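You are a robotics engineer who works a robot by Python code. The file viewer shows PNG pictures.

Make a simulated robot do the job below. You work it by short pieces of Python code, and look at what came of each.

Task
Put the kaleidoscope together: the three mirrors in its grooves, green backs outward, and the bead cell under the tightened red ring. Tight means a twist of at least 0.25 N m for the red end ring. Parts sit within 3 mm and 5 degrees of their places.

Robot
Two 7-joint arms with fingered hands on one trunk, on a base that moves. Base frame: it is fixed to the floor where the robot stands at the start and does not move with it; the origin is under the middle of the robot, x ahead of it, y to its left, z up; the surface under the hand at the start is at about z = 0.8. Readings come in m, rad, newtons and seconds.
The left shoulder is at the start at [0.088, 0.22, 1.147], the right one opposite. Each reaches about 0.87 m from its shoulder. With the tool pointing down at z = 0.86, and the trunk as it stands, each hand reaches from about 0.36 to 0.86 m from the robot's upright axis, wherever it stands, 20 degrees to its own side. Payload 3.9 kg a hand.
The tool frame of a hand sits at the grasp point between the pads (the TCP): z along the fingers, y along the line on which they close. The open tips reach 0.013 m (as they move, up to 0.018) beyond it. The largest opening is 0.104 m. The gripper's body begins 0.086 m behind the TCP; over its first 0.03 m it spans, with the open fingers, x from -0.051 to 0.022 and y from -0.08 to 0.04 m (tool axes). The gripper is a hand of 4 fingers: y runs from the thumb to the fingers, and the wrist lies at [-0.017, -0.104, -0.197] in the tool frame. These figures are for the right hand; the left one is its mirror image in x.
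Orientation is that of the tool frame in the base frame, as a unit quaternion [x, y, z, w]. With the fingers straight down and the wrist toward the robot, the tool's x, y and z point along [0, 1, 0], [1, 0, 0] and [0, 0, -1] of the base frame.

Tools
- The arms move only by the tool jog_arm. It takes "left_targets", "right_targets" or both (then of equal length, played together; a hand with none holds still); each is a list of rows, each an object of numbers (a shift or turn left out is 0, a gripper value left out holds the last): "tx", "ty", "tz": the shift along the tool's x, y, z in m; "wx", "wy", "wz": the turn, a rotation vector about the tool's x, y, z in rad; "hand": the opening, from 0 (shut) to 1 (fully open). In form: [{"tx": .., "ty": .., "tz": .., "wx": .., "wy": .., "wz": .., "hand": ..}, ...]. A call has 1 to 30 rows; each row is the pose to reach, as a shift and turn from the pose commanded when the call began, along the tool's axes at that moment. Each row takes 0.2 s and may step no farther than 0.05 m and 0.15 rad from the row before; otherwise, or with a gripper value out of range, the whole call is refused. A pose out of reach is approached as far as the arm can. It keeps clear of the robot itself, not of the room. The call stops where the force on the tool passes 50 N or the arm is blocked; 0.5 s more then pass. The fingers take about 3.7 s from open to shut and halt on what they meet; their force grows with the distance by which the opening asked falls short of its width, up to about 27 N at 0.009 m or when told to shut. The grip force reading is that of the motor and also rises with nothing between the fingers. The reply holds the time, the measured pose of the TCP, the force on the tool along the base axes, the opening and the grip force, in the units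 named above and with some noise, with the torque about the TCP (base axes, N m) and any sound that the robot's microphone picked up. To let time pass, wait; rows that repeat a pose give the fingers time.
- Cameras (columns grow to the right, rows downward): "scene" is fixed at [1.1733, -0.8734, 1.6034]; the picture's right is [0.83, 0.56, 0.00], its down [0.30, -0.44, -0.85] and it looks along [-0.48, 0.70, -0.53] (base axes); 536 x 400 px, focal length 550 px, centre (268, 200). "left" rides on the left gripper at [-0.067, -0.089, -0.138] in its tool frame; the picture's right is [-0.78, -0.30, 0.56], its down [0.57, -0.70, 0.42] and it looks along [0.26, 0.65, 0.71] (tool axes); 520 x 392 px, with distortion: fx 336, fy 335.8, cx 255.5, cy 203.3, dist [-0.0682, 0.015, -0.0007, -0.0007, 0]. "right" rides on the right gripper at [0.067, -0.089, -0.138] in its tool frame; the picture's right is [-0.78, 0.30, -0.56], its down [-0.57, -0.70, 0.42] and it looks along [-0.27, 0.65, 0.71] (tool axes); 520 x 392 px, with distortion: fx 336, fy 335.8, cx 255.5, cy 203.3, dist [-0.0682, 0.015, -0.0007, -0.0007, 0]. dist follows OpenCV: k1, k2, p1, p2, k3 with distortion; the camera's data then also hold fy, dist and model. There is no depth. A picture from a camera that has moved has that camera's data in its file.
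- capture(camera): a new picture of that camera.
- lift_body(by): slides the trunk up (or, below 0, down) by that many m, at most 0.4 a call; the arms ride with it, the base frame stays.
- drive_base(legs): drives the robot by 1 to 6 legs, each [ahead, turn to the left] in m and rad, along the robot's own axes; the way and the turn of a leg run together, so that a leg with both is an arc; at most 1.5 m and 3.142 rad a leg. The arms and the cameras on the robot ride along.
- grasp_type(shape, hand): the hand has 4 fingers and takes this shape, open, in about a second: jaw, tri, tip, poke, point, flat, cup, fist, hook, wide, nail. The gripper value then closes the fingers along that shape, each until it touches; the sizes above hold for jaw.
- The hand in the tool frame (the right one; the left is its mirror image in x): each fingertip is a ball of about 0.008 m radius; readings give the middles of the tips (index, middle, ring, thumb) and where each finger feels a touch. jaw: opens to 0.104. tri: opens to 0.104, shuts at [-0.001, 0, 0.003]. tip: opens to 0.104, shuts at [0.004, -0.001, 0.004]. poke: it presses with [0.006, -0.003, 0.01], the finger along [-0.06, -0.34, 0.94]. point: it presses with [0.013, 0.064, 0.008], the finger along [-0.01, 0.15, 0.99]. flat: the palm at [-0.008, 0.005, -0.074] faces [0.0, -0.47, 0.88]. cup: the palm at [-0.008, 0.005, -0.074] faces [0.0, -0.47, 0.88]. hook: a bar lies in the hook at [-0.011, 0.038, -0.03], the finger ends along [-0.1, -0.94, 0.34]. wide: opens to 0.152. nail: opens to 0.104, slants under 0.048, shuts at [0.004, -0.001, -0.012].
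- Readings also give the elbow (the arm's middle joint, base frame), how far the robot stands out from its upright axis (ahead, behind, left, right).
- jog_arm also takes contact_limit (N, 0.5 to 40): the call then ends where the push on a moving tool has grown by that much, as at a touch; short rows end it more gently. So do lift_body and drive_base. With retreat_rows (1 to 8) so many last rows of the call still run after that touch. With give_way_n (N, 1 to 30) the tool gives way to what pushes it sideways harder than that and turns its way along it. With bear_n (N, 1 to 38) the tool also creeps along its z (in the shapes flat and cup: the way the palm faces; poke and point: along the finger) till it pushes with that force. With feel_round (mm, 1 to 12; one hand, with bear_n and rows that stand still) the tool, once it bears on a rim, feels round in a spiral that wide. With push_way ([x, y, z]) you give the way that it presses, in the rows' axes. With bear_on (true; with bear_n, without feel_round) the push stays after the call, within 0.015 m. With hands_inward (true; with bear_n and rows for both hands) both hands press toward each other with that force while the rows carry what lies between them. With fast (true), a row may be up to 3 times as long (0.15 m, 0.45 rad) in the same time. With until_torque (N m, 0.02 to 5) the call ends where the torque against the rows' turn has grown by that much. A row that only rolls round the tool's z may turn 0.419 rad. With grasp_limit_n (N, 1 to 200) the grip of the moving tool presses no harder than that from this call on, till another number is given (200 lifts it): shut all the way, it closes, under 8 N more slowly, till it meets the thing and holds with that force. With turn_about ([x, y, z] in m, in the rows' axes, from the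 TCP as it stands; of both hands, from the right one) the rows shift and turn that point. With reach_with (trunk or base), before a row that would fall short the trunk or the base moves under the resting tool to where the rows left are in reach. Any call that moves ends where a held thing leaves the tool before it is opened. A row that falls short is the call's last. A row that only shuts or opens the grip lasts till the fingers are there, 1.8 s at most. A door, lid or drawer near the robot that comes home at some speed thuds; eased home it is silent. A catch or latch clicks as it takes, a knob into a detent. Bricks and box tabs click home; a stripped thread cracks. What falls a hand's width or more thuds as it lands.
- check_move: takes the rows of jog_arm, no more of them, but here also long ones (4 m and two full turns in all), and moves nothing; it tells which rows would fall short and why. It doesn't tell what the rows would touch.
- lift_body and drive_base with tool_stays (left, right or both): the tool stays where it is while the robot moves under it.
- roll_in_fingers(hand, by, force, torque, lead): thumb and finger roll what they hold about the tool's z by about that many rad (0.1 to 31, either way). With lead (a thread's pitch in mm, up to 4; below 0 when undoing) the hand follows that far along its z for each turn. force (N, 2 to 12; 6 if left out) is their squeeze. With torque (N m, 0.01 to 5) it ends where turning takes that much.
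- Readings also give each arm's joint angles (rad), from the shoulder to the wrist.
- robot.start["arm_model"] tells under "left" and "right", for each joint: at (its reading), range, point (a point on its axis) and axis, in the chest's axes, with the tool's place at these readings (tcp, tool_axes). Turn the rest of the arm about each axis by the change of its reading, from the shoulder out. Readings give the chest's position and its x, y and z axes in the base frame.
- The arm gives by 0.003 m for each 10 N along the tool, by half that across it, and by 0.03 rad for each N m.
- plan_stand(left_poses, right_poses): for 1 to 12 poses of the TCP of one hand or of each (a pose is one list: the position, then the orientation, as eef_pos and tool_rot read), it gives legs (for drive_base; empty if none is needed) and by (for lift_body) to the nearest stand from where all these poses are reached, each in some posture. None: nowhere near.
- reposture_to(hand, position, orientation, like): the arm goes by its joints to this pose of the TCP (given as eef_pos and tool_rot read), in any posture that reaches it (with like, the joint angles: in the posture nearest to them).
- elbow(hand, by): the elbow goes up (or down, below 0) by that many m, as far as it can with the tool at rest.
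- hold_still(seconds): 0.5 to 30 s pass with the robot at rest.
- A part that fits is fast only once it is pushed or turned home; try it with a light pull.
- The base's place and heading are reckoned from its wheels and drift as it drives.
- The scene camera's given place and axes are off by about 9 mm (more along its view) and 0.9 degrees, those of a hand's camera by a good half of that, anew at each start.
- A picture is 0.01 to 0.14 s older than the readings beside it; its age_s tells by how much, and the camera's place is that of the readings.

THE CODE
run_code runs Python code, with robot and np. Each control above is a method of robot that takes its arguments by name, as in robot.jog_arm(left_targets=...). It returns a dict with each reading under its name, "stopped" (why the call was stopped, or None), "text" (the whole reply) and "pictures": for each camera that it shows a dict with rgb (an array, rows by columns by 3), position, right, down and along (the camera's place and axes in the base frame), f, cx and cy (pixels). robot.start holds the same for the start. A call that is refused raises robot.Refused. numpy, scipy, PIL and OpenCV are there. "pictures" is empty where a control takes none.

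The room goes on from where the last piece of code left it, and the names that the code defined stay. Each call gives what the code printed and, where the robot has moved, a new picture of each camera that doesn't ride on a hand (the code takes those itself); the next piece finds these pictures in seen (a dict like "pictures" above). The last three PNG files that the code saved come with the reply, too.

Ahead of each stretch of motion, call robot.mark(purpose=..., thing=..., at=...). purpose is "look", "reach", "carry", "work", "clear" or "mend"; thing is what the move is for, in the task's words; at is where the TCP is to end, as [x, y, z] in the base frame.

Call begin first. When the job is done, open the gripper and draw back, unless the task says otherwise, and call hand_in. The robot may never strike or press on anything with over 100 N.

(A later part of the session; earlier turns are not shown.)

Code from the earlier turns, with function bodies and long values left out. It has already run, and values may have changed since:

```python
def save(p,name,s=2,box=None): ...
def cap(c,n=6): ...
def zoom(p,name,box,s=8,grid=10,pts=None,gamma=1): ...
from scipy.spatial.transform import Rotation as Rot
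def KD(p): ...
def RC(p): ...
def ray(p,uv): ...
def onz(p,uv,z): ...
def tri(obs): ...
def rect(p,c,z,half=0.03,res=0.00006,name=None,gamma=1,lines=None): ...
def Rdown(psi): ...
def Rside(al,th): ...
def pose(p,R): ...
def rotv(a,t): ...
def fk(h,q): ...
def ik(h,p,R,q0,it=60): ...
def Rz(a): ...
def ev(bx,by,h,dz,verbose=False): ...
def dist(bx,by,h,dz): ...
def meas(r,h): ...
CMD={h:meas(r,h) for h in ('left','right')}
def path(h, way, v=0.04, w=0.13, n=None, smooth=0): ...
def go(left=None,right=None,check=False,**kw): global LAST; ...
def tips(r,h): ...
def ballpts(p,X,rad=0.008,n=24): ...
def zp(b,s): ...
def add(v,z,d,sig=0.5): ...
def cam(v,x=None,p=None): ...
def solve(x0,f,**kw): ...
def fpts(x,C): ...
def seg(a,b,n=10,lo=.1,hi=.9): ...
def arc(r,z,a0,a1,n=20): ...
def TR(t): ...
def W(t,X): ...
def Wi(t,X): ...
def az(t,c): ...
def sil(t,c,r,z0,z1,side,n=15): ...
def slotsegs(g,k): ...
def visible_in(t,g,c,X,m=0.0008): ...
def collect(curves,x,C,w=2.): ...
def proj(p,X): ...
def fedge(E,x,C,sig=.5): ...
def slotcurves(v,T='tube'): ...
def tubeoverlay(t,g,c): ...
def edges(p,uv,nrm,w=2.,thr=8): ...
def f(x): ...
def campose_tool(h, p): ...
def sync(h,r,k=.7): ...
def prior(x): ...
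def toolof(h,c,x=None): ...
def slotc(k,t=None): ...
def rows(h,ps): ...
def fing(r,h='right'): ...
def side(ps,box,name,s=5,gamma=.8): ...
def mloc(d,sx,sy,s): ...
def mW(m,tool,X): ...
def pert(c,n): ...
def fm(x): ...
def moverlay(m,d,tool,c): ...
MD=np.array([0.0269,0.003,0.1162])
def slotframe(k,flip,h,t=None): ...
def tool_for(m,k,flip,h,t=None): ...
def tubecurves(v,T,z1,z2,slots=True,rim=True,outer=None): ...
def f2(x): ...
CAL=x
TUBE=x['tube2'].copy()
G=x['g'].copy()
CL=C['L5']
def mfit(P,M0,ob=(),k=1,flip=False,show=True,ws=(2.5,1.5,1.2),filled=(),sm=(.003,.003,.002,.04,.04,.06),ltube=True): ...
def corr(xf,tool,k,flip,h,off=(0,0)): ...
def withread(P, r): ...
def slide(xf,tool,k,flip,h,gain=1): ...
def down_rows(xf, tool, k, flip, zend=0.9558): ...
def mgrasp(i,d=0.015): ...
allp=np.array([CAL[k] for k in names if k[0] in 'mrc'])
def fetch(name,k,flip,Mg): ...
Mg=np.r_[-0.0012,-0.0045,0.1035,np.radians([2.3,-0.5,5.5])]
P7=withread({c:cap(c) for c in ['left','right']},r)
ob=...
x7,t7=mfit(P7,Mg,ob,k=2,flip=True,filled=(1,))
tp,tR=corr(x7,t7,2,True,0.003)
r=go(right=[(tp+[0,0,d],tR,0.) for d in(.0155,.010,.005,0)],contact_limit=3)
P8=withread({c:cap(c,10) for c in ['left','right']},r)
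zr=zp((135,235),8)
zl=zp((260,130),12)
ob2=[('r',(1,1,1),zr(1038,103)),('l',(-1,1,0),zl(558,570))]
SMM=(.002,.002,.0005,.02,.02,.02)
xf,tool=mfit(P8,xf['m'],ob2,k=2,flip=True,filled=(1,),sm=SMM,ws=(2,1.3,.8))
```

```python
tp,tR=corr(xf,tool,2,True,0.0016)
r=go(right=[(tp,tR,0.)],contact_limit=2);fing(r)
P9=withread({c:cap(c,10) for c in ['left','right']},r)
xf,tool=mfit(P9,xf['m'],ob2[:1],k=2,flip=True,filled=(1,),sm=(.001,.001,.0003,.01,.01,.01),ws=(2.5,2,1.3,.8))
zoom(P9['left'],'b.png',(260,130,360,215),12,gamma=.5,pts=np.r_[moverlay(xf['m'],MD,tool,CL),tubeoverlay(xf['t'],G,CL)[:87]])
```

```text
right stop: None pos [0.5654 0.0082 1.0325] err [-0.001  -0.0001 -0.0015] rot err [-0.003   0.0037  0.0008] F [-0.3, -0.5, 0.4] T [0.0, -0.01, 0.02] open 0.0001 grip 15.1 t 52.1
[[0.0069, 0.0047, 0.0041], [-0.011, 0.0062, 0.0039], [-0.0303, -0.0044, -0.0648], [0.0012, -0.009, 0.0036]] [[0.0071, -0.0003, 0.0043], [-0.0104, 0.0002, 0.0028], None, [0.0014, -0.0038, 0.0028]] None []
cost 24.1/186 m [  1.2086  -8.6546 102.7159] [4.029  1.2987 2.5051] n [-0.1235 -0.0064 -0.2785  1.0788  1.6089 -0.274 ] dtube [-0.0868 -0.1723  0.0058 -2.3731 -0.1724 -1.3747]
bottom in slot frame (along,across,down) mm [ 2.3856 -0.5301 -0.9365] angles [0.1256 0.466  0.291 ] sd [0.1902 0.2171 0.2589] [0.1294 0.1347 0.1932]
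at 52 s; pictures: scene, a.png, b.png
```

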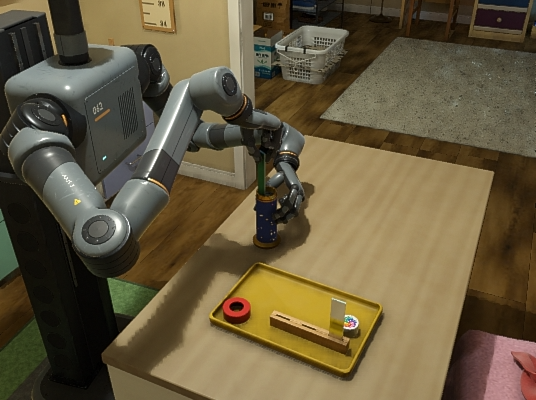

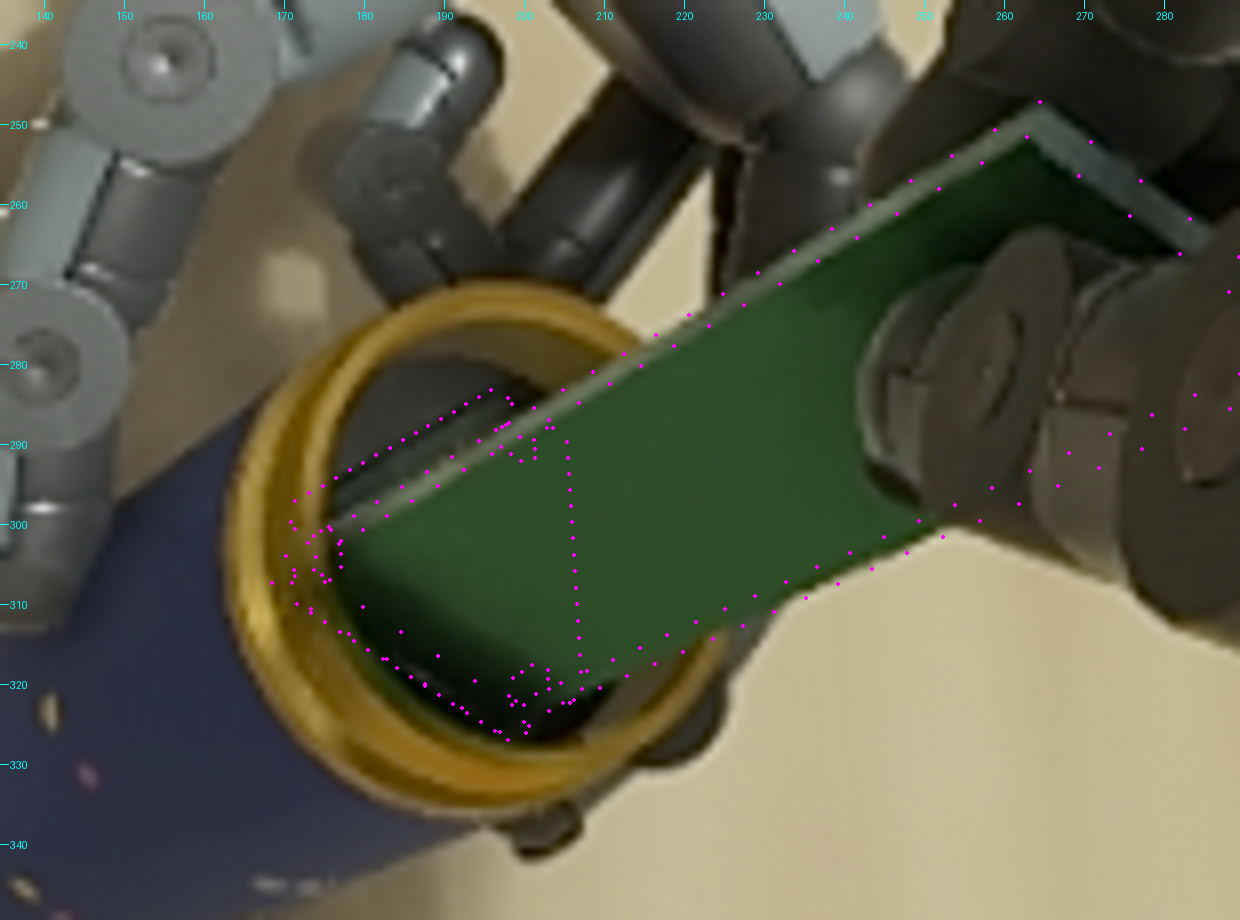

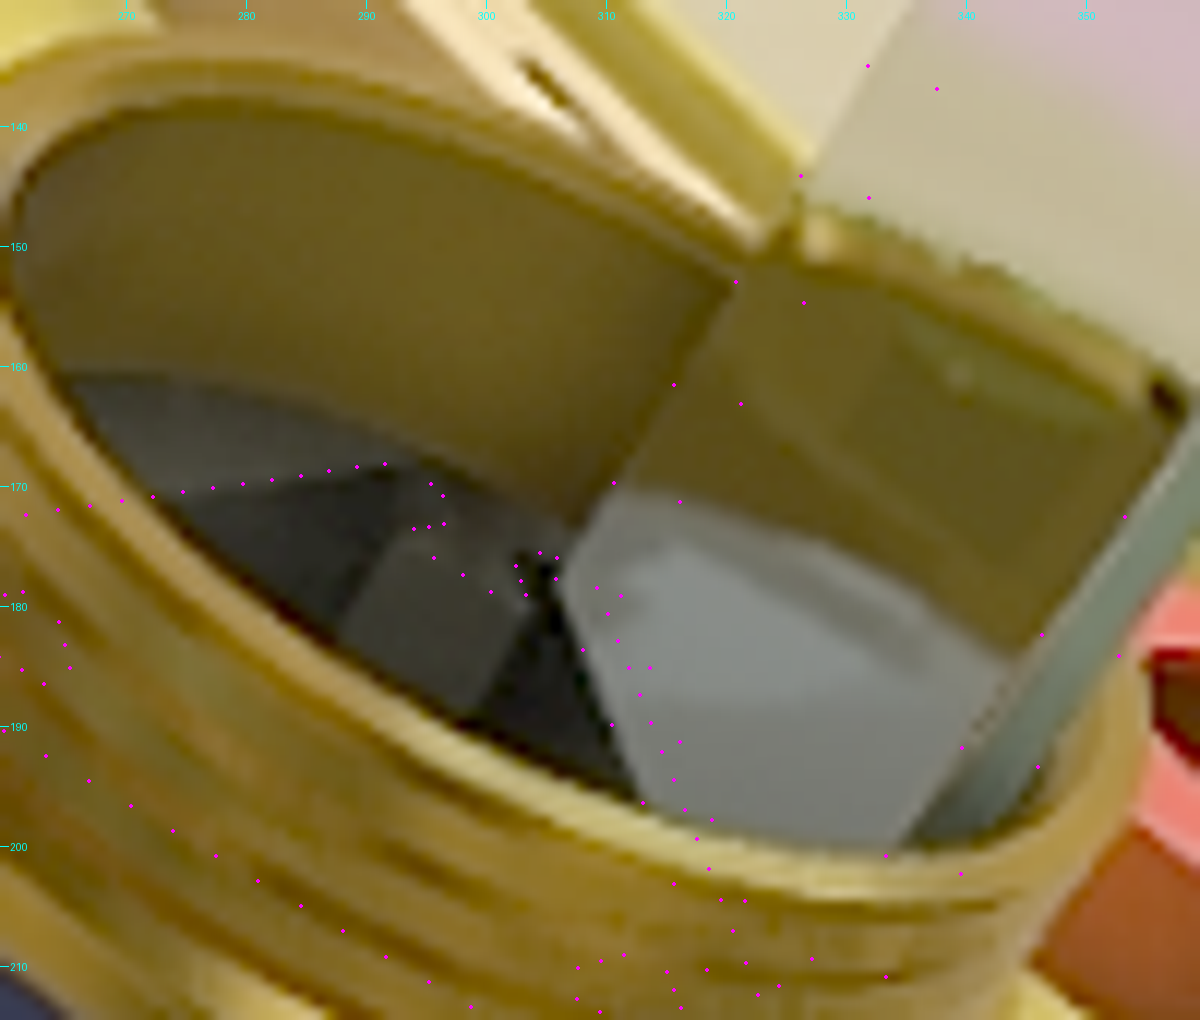

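```python
tp,tR=slide(xf,tool,2,True,0.0018)
print(tp-CMD['right'][0])
r=go(right=[(tp,tR,0.)],contact_limit=2);fing(r)
P10=withread({c:cap(c,10) for c in ['left','right']},r)
xf,tool=mfit(P10,xf['m'],ob2[:1],k=2,flip=True,filled=(1,),sm=(.001,.001,.0003,.01,.01,.01),ws=(2.5,2,1.3,.8))
zoom(P10['left'],'b.png',(260,130,360,215),12,gamma=.5,pts=np.r_[moverlay(xf['m'],MD,tool,CL),tubeoverlay(xf['t'],G,CL)[:87]])
side([P8['right'],P9['right'],P10['right']],(160,240,280,340),'c.png',4,.6)
```

```text
[ 0.0024 -0.0004  0.0009]
right stop: None pos [0.5694 0.0072 1.033 ] err [ 0.0006 -0.0007 -0.0019] rot err [-0.003   0.0037  0.0008] F [-0.1, 0.7, 0.5] T [-0.01, 0.02, 0.02] open 0.0001 grip 14.9 t 52.8
[[0.0069, 0.0047, 0.0041], [-0.011, 0.0062, 0.0039], [-0.0303, -0.0044, -0.0648], [0.0012, -0.009, 0.0036]] [[0.0066, 0.0002, 0.0039], [-0.0109, -0.0006, 0.0029], None, [0.0016, -0.0033, 0.0034]] None []
cost 13.5/196 m [  1.3617  -8.549  102.9162] [4.0657 1.3574 2.1934] n [-0.1779  0.2427 -0.2087  0.4496  0.5155  0.0424] dtube [-0.1498 -0.1378  0.0023 -0.2073  0.9115 -0.2987]
bottom in slot frame (along,across,down) mm [-1.1436  0.2212 -1.9231] angles [ 0.2516  0.3921 -0.0563] sd [0.1731 0.2219 0.2941] [0.1246 0.1108 0.1881]
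at 53 s; pictures: scene, a.png, b.png, c.png
```

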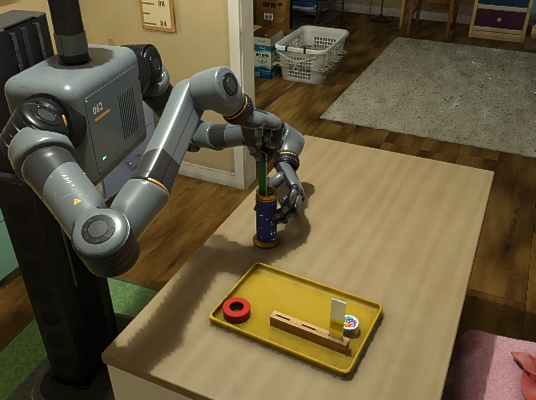

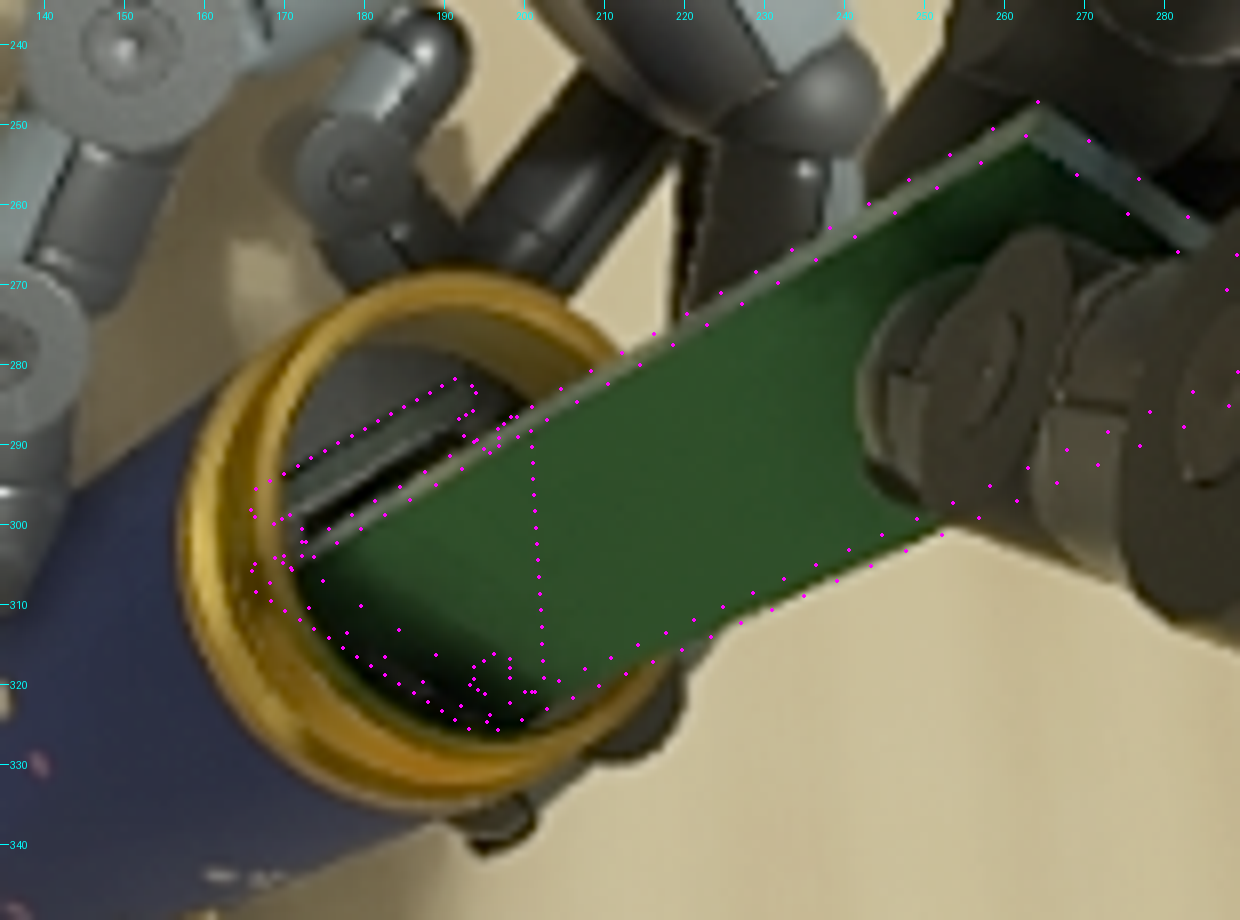

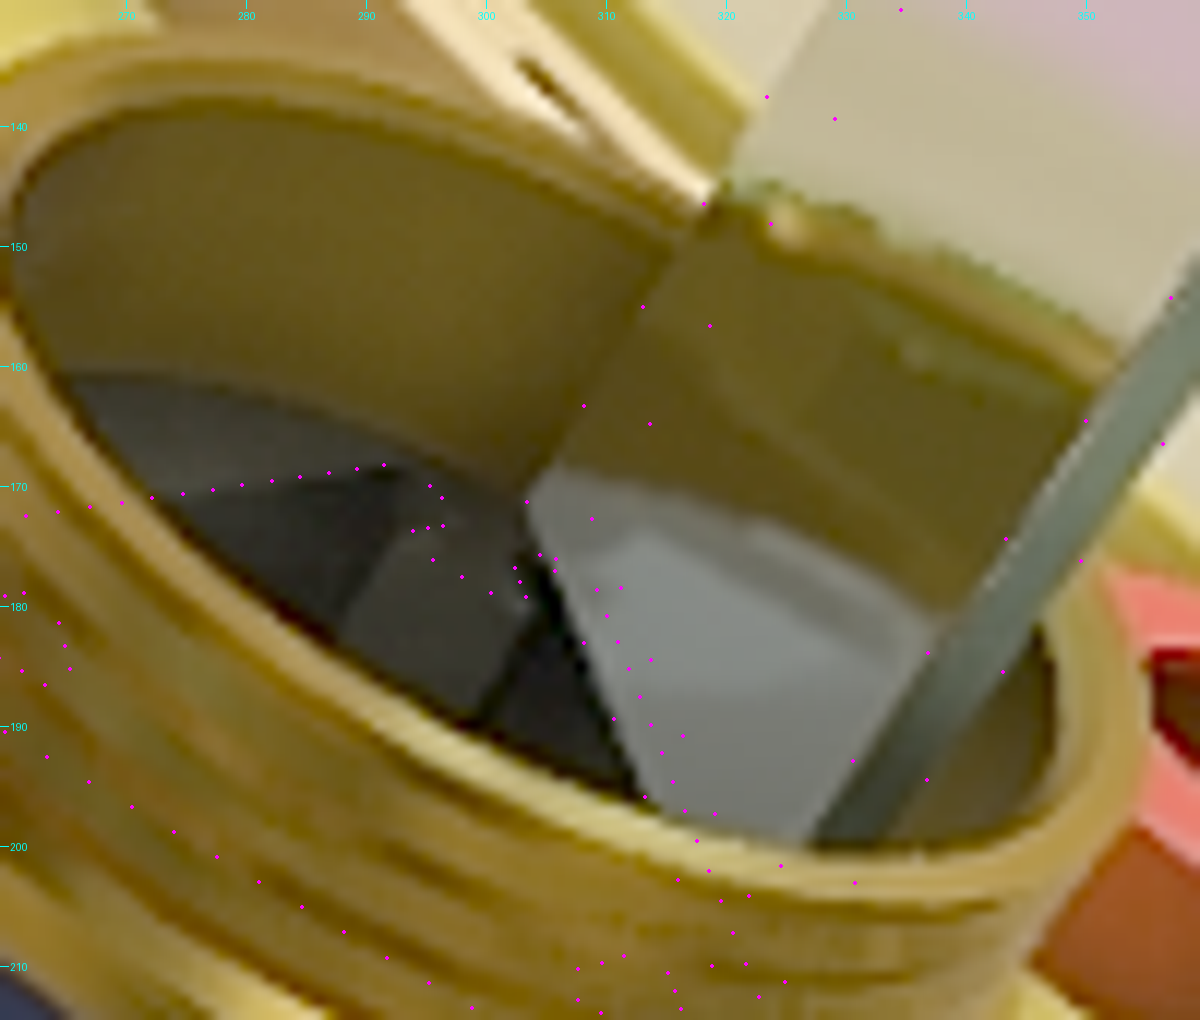

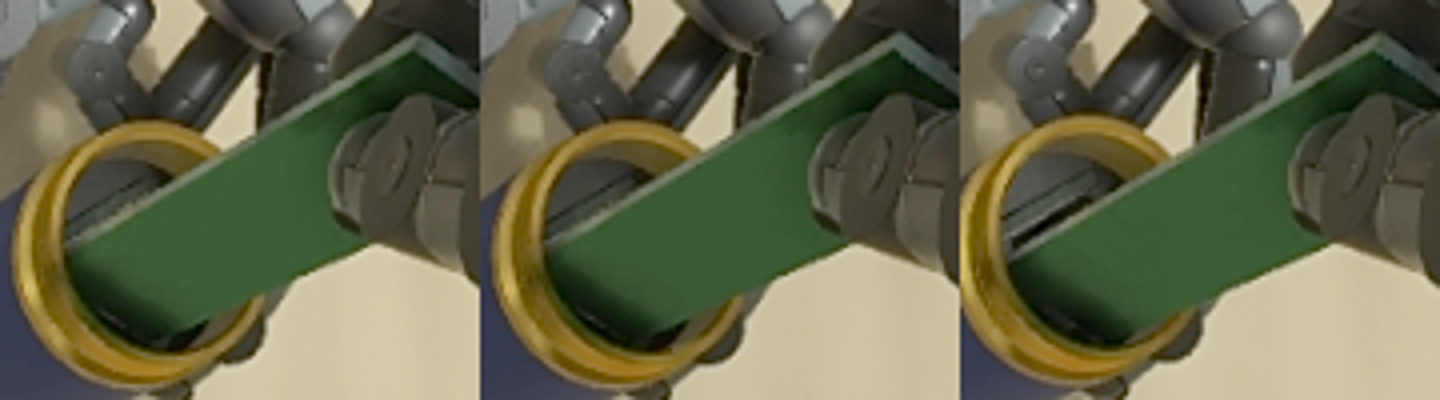

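```python
tp,tR=slide(xf,tool,2,True,0.0013,.8)
r=go(right=[(tp,tR,0.)],contact_limit=2);fing(r)
P11=withread({c:cap(c,10) for c in ['left','right']},r)
xf,tool=mfit(P11,xf['m'],ob2[:1],k=2,flip=True,filled=(1,),sm=(.0005,.0005,.0003,.005,.005,.01),ws=(2.5,2,1.3,.8))
zoom(P11['left'],'b.png',(260,130,360,215),12,gamma=.5,pts=np.r_[moverlay(xf['m'],MD,tool,CL),tubeoverlay(xf['t'],G,CL)[:87]])
```

```text
right stop: None pos [0.5684 0.0076 1.0322] err [ 0.0005 -0.0005 -0.002 ] rot err [-0.003   0.0037  0.0008] F [0.0, 0.1, 0.5] T [-0.01, 0.0, -0.02] open 0.0001 grip 15.2 t 53.5
[[0.0069, 0.0047, 0.0041], [-0.011, 0.0062, 0.0039], [-0.0303, -0.0044, -0.0648], [0.0003, -0.0096, 0.0034]] [[0.007, 0.0001, 0.004], [-0.011, 0.0, 0.0028], None, [-0.0002, -0.0034, 0.0029]] None []
cost 12.8/183 m [  1.1074  -8.6442 102.9741] [4.1298 1.3041 1.6928] n [-0.1311 -0.0034 -0.1067  0.1056  0.067   0.0128] dtube [-0.2151 -0.057   0.0121  0.0073  1.3911 -0.6359]
bottom in slot frame (along,across,down) mm [-0.5924 -0.6445 -1.0192] angles [ 0.3181  0.2002 -0.5762] sd [0.164  0.2182 0.2449] [0.1202 0.1046 0.2064]
at 54 s; pictures: scene, a.png, b.png
```

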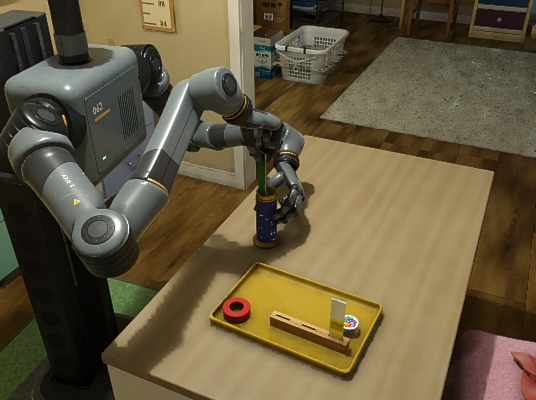

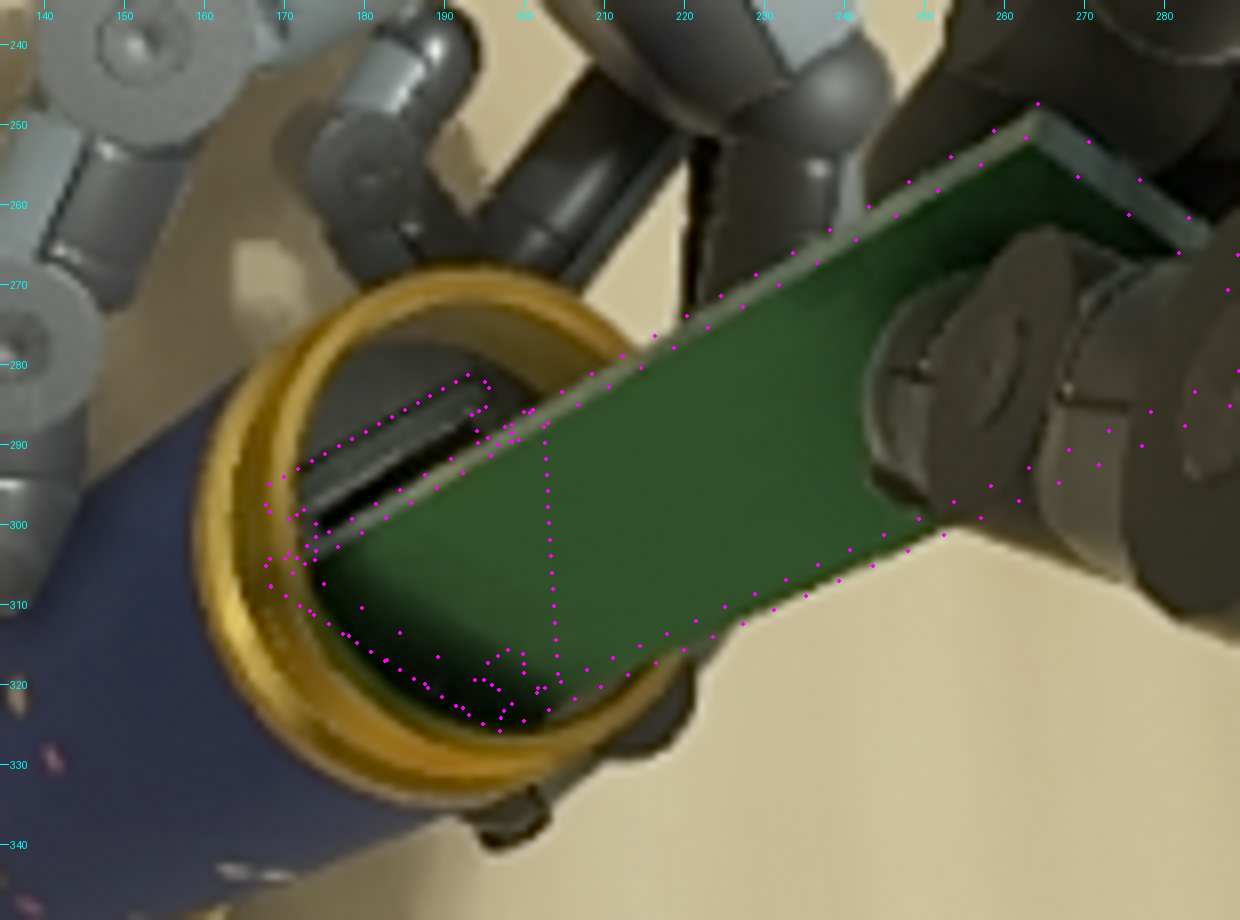

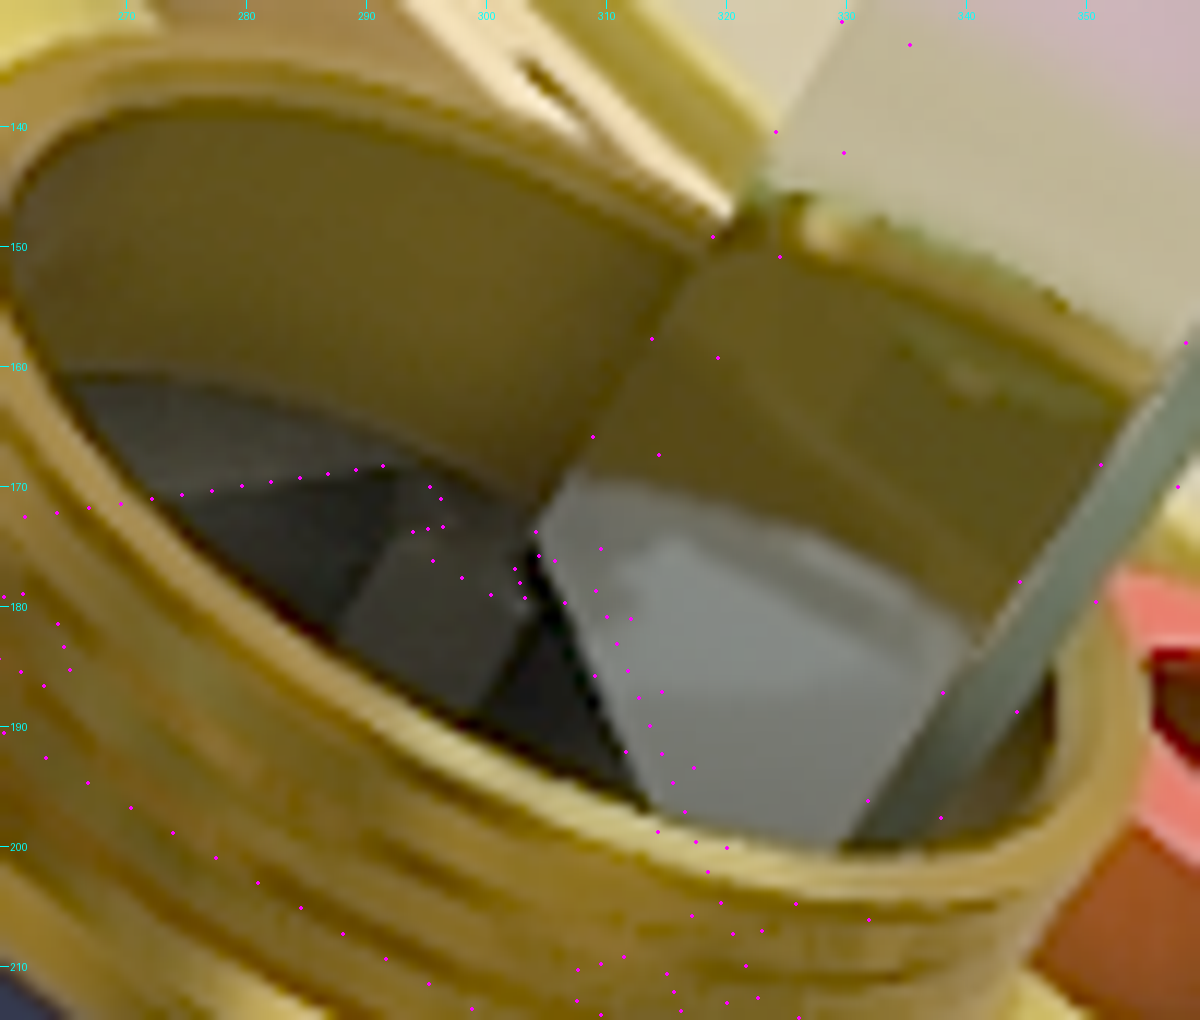

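```python
tp,tR=slide(xf,tool,2,True,0.001,.9)
r=go(right=[(tp-[0,0,d],tR,0.) for d in(0,.0007,.0018,.0032,.005,.008)],contact_limit=2);fing(r)
P12=withread({c:cap(c,10) for c in ['left','right']},r)
xf,tool=mfit(P12,xf['m'],ob2[:1],k=2,flip=True,filled=(1,),sm=(.0005,.0005,.0003,.005,.005,.01),ws=(2.5,2,1.3,.8))
zoom(P12['left'],'b.png',(260,130,360,215),12,gamma=.5,pts=np.r_[moverlay(xf['m'],MD,tool,CL),tubeoverlay(xf['t'],G,CL)[:87]])
```

```text
right stop: None pos [0.5673 0.008  1.0251] err [-0.0003 -0.0008 -0.0011] rot err [-0.003   0.0037  0.0008] F [-0.8, -0.1, -0.5] T [-0.02, 0.01, 0.0] open 0.0001 grip 15.0 t 55.2
[[0.0069, 0.0047, 0.0041], [-0.011, 0.0062, 0.0039], [-0.0303, -0.0044, -0.0648], [0.0003, -0.0096, 0.0034]] [[0.0072, -0.0005, 0.0041], [-0.011, -0.0002, 0.0033], None, [-0.0001, -0.0036, 0.0033]] None []
cost 13.2/165 m [  0.6321  -8.5624 102.9489] [4.0936 1.0716 1.5972] n [-0.4601  0.2478  0.0169  0.7857  0.1736  0.085 ] dtube [-0.166  -0.1211 -0.0083 -1.0484  0.6686 -0.497 ]
bottom in slot frame (along,across,down) mm [ 0.4178 -0.1675  6.2609] angles [ 0.2363  0.0316 -0.5704] sd [0.1893 0.2364 0.2586] [0.1319 0.1245 0.2034]
at 55 s; pictures: scene, a.png, b.png
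```

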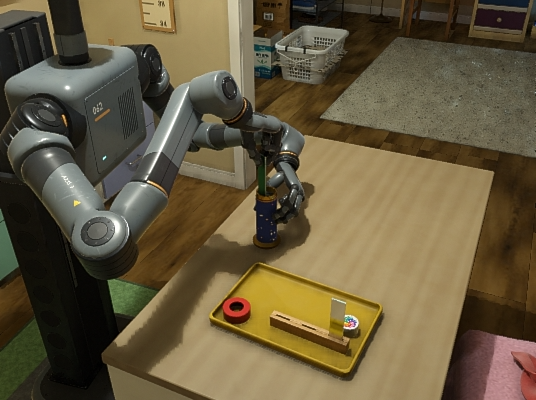

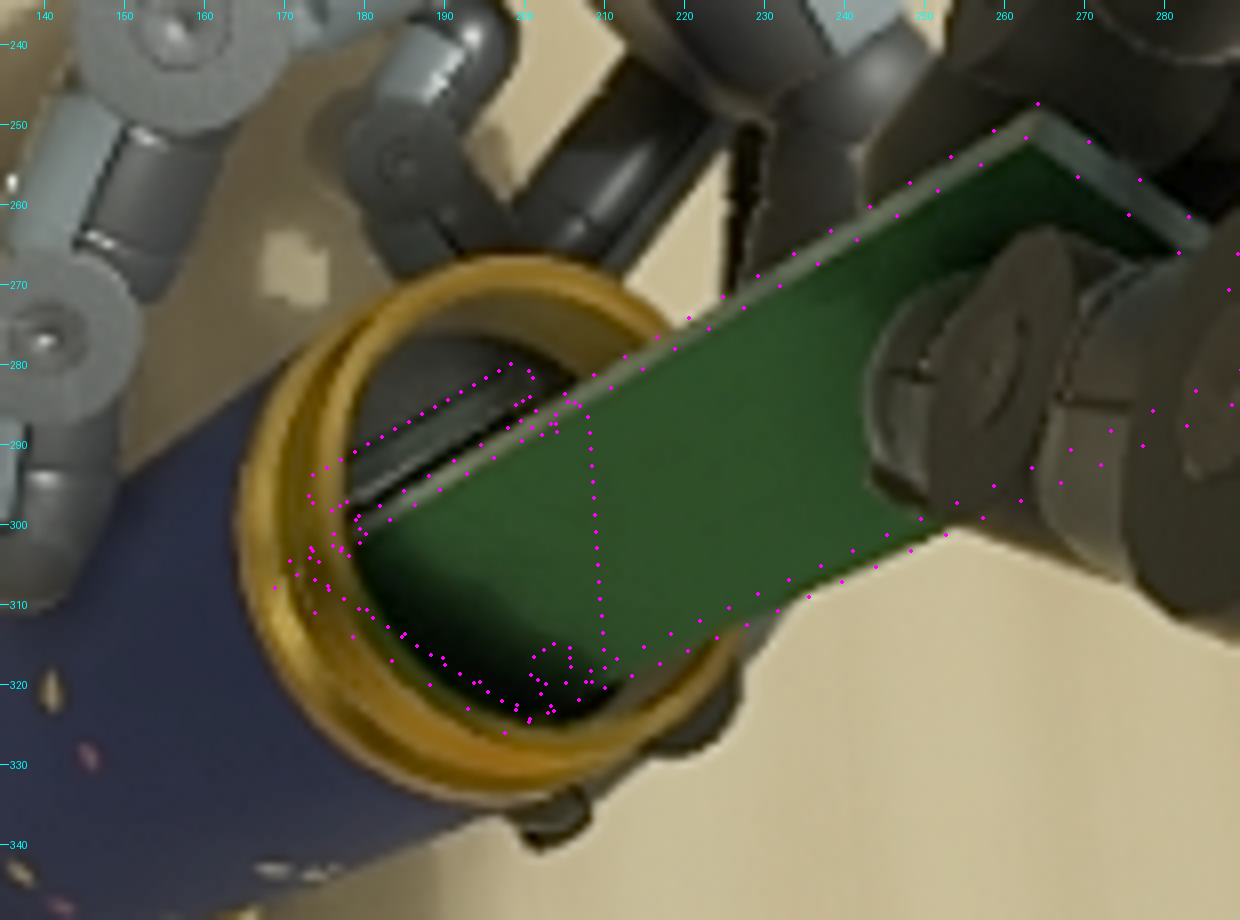

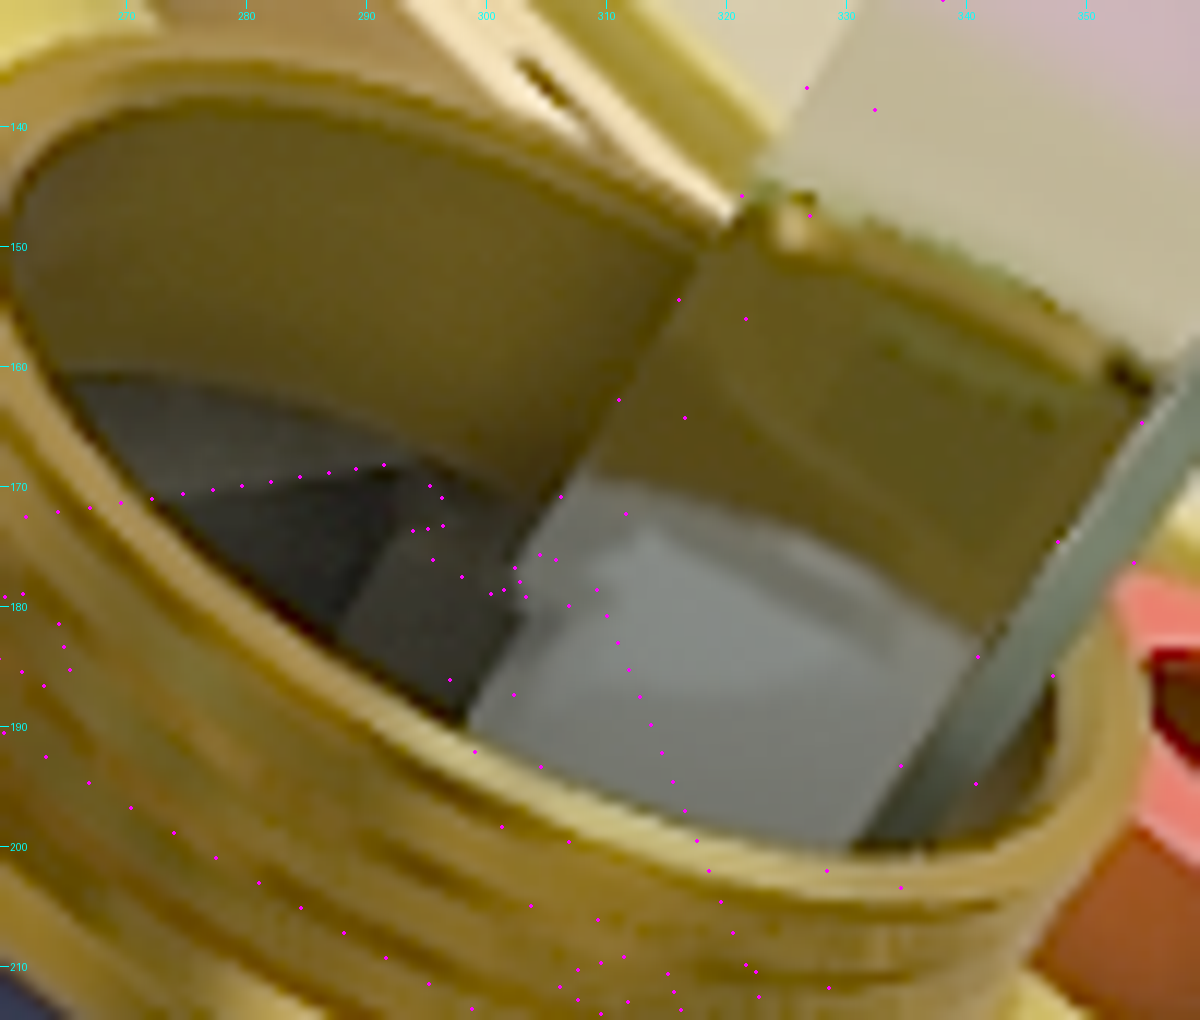

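```python
pr=down_rows(xf,tool,2,True);go(right=pr,check=True)
r=go(right=pr,contact_limit=3);fing(r)
Pa={c:cap(c,2) for c in ['left','right']}
if not r['stopped']:
    robot.mark(purpose='clear',thing='second mirror',at=CMD['right'][0].tolist())
    r=go(right=[(*CMD['right'],0.13)]);fing(r)
Pb={c:cap(c) for c in ['left','right']}
side([Pa['right'],Pb['right']],(180,205,320,335),'a.png',5,.6)
side([Pa['left'],Pb['left']],(230,60,400,240),'b.png',4,.6)
```

```text
move [ 0.0003 -0.0003 -0.0693]
every row is in reach
right fingertips at the last pose, as now bent (base frame): [[0.563, 0.015, 0.952], [0.581, 0.011, 0.952], [0.593, -0.009, 1.021], [0.565, 0.0, 0.952]]
right stop: None pos [0.5689 0.0084 0.956 ] err [ 0.001  -0.0001 -0.0009] rot err [-0.003   0.0037  0.0008] F [-0.4, 0.4, 2.7] T [0.02, 0.04, -0.02] open 0.0001 grip 14.9 t 58.5
[[0.0069, 0.0047, 0.0041], [-0.011, 0.0062, 0.0039], [-0.0303, -0.0044, -0.0648], [0.0003, -0.0096, 0.0034]] [[0.0068, 0.0, 0.0044], [-0.011, 0.0, 0.0025], None, [0.0005, -0.0039, 0.0044]] None []
right stop: None pos [0.5694 0.0074 0.9556] err [ 0.0015 -0.0011 -0.0013] rot err [-0.003   0.0037  0.0008] F [0.3, -0.9, -0.3] T [-0.01, 0.01, 0.06] open 0.0146 grip 0.0 t 60.0
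[[0.0085, 0.0147, 0.0036], [-0.0109, 0.014, 0.0037], [-0.03, -0.0082, -0.055], [-0.0002, -0.0165, 0.0034]] None [-0.05, 0.31, 1.27] []
at 60 s; pictures: scene, a.png, b.png
```

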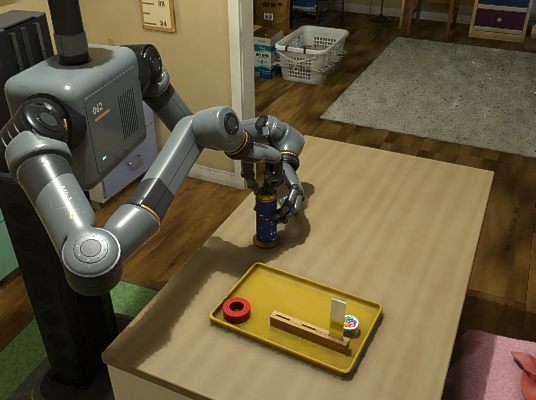

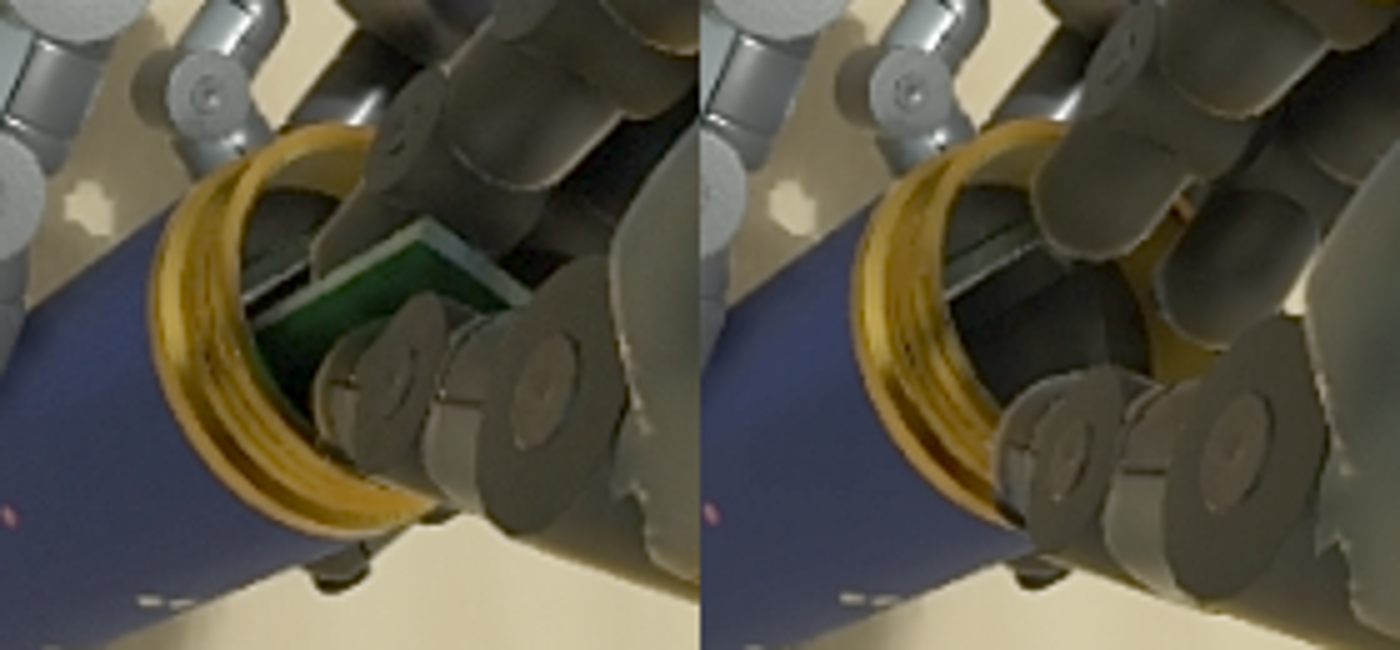

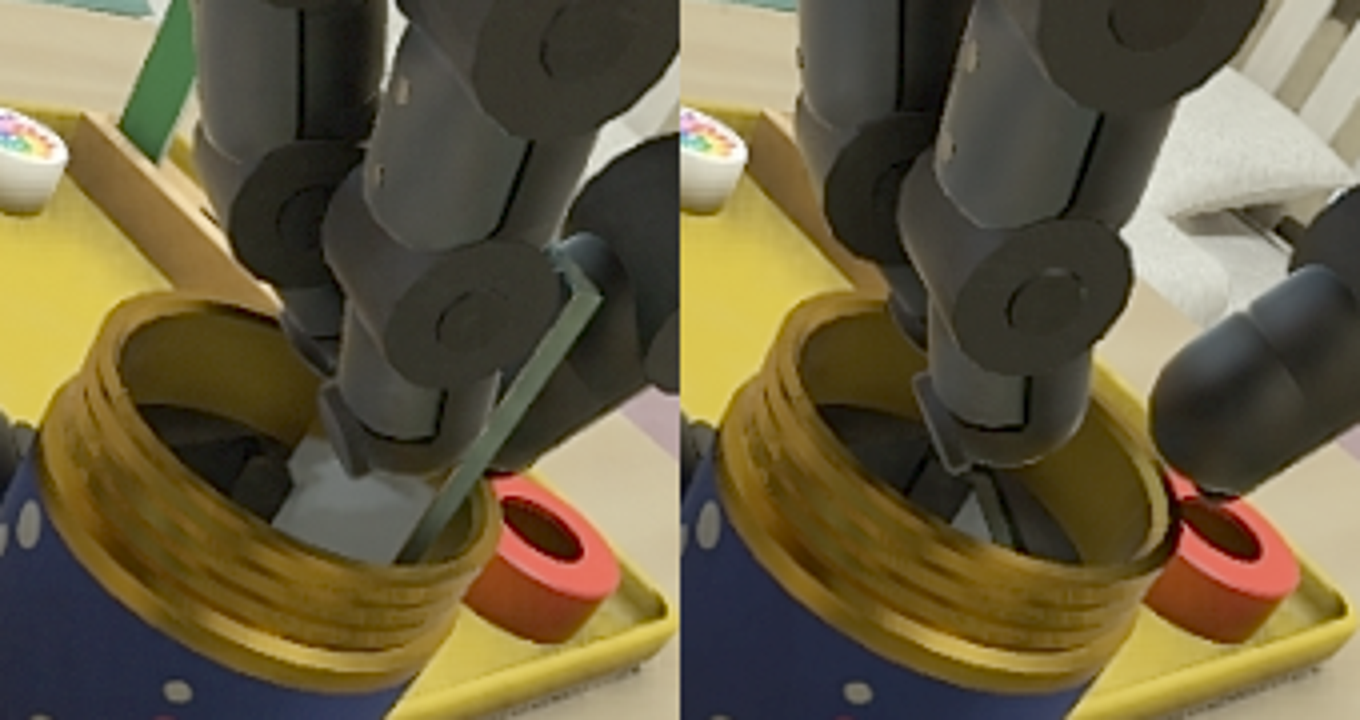

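```python
def mgrasp(i,d=0.014):
    c=(CAL['m%da'%i]+CAL['m%db'%i])/2; R=Rdown(95.9)@Rot.from_rotvec(np.radians([2.5,0,2.5])).as_matrix().T
    return c+[0,0,-d]-R@[-0.001,-0.0006,0.0036],R
g3,Rm=mgrasp(3);p0,R0=CMD['right']
pr=path('right',[(p0+[0.003,-0.003,0.03],R0,0.2),(g3+[-0.03,0.025,0.075],Rm,0.22),(g3+[0,0,0.045],Rm,0.22),(g3,Rm,0.22)],v=0.028,smooth=.7)
go(right=pr,check=True)
robot.mark(purpose='reach',thing='third mirror',at=g3.tolist())
r=go(right=pr)
Pa={c:cap(c) for c in ['left','right']};Pg3=withread(Pa,r)
cr=cam('right',p=Pg3['right'])
zoom(cr,'b.png',(110,180,390,360),5,gamma=.8,pts=np.r_[proj(cr,allp)])
zoom(Pa['left'],'a.png',(200,0,400,260),4,gamma=.7,pts=np.r_[tubeoverlay(TUBE,G,CL),proj(CL,allp)])
p,R=toolof('right',cr);print(R.T@(CAL['m3a']-p),R.T@(CAL['m3b']-p))
```

```text
every row is in reach
right fingertips at the last pose, as now bent (base frame): [[0.861, -0.177, 0.908], [0.88, -0.176, 0.908], [0.902, -0.196, 0.966], [0.873, -0.207, 0.908]]
right stop: None pos [ 0.8713 -0.1909  0.9107] err [ 0.0001 -0.0004 -0.0018] rot err [-0.0055 -0.0006 -0.0024] F [0.0, 0.5, -0.6] T [-0.02, -0.02, -0.02] open 0.0225 grip 0.0 t 63.7
[ 0.0121  0.0009 -0.0125] [-0.0149 -0.0003 -0.0126]
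at 64 s; pictures: scene, b.png, a.png
```

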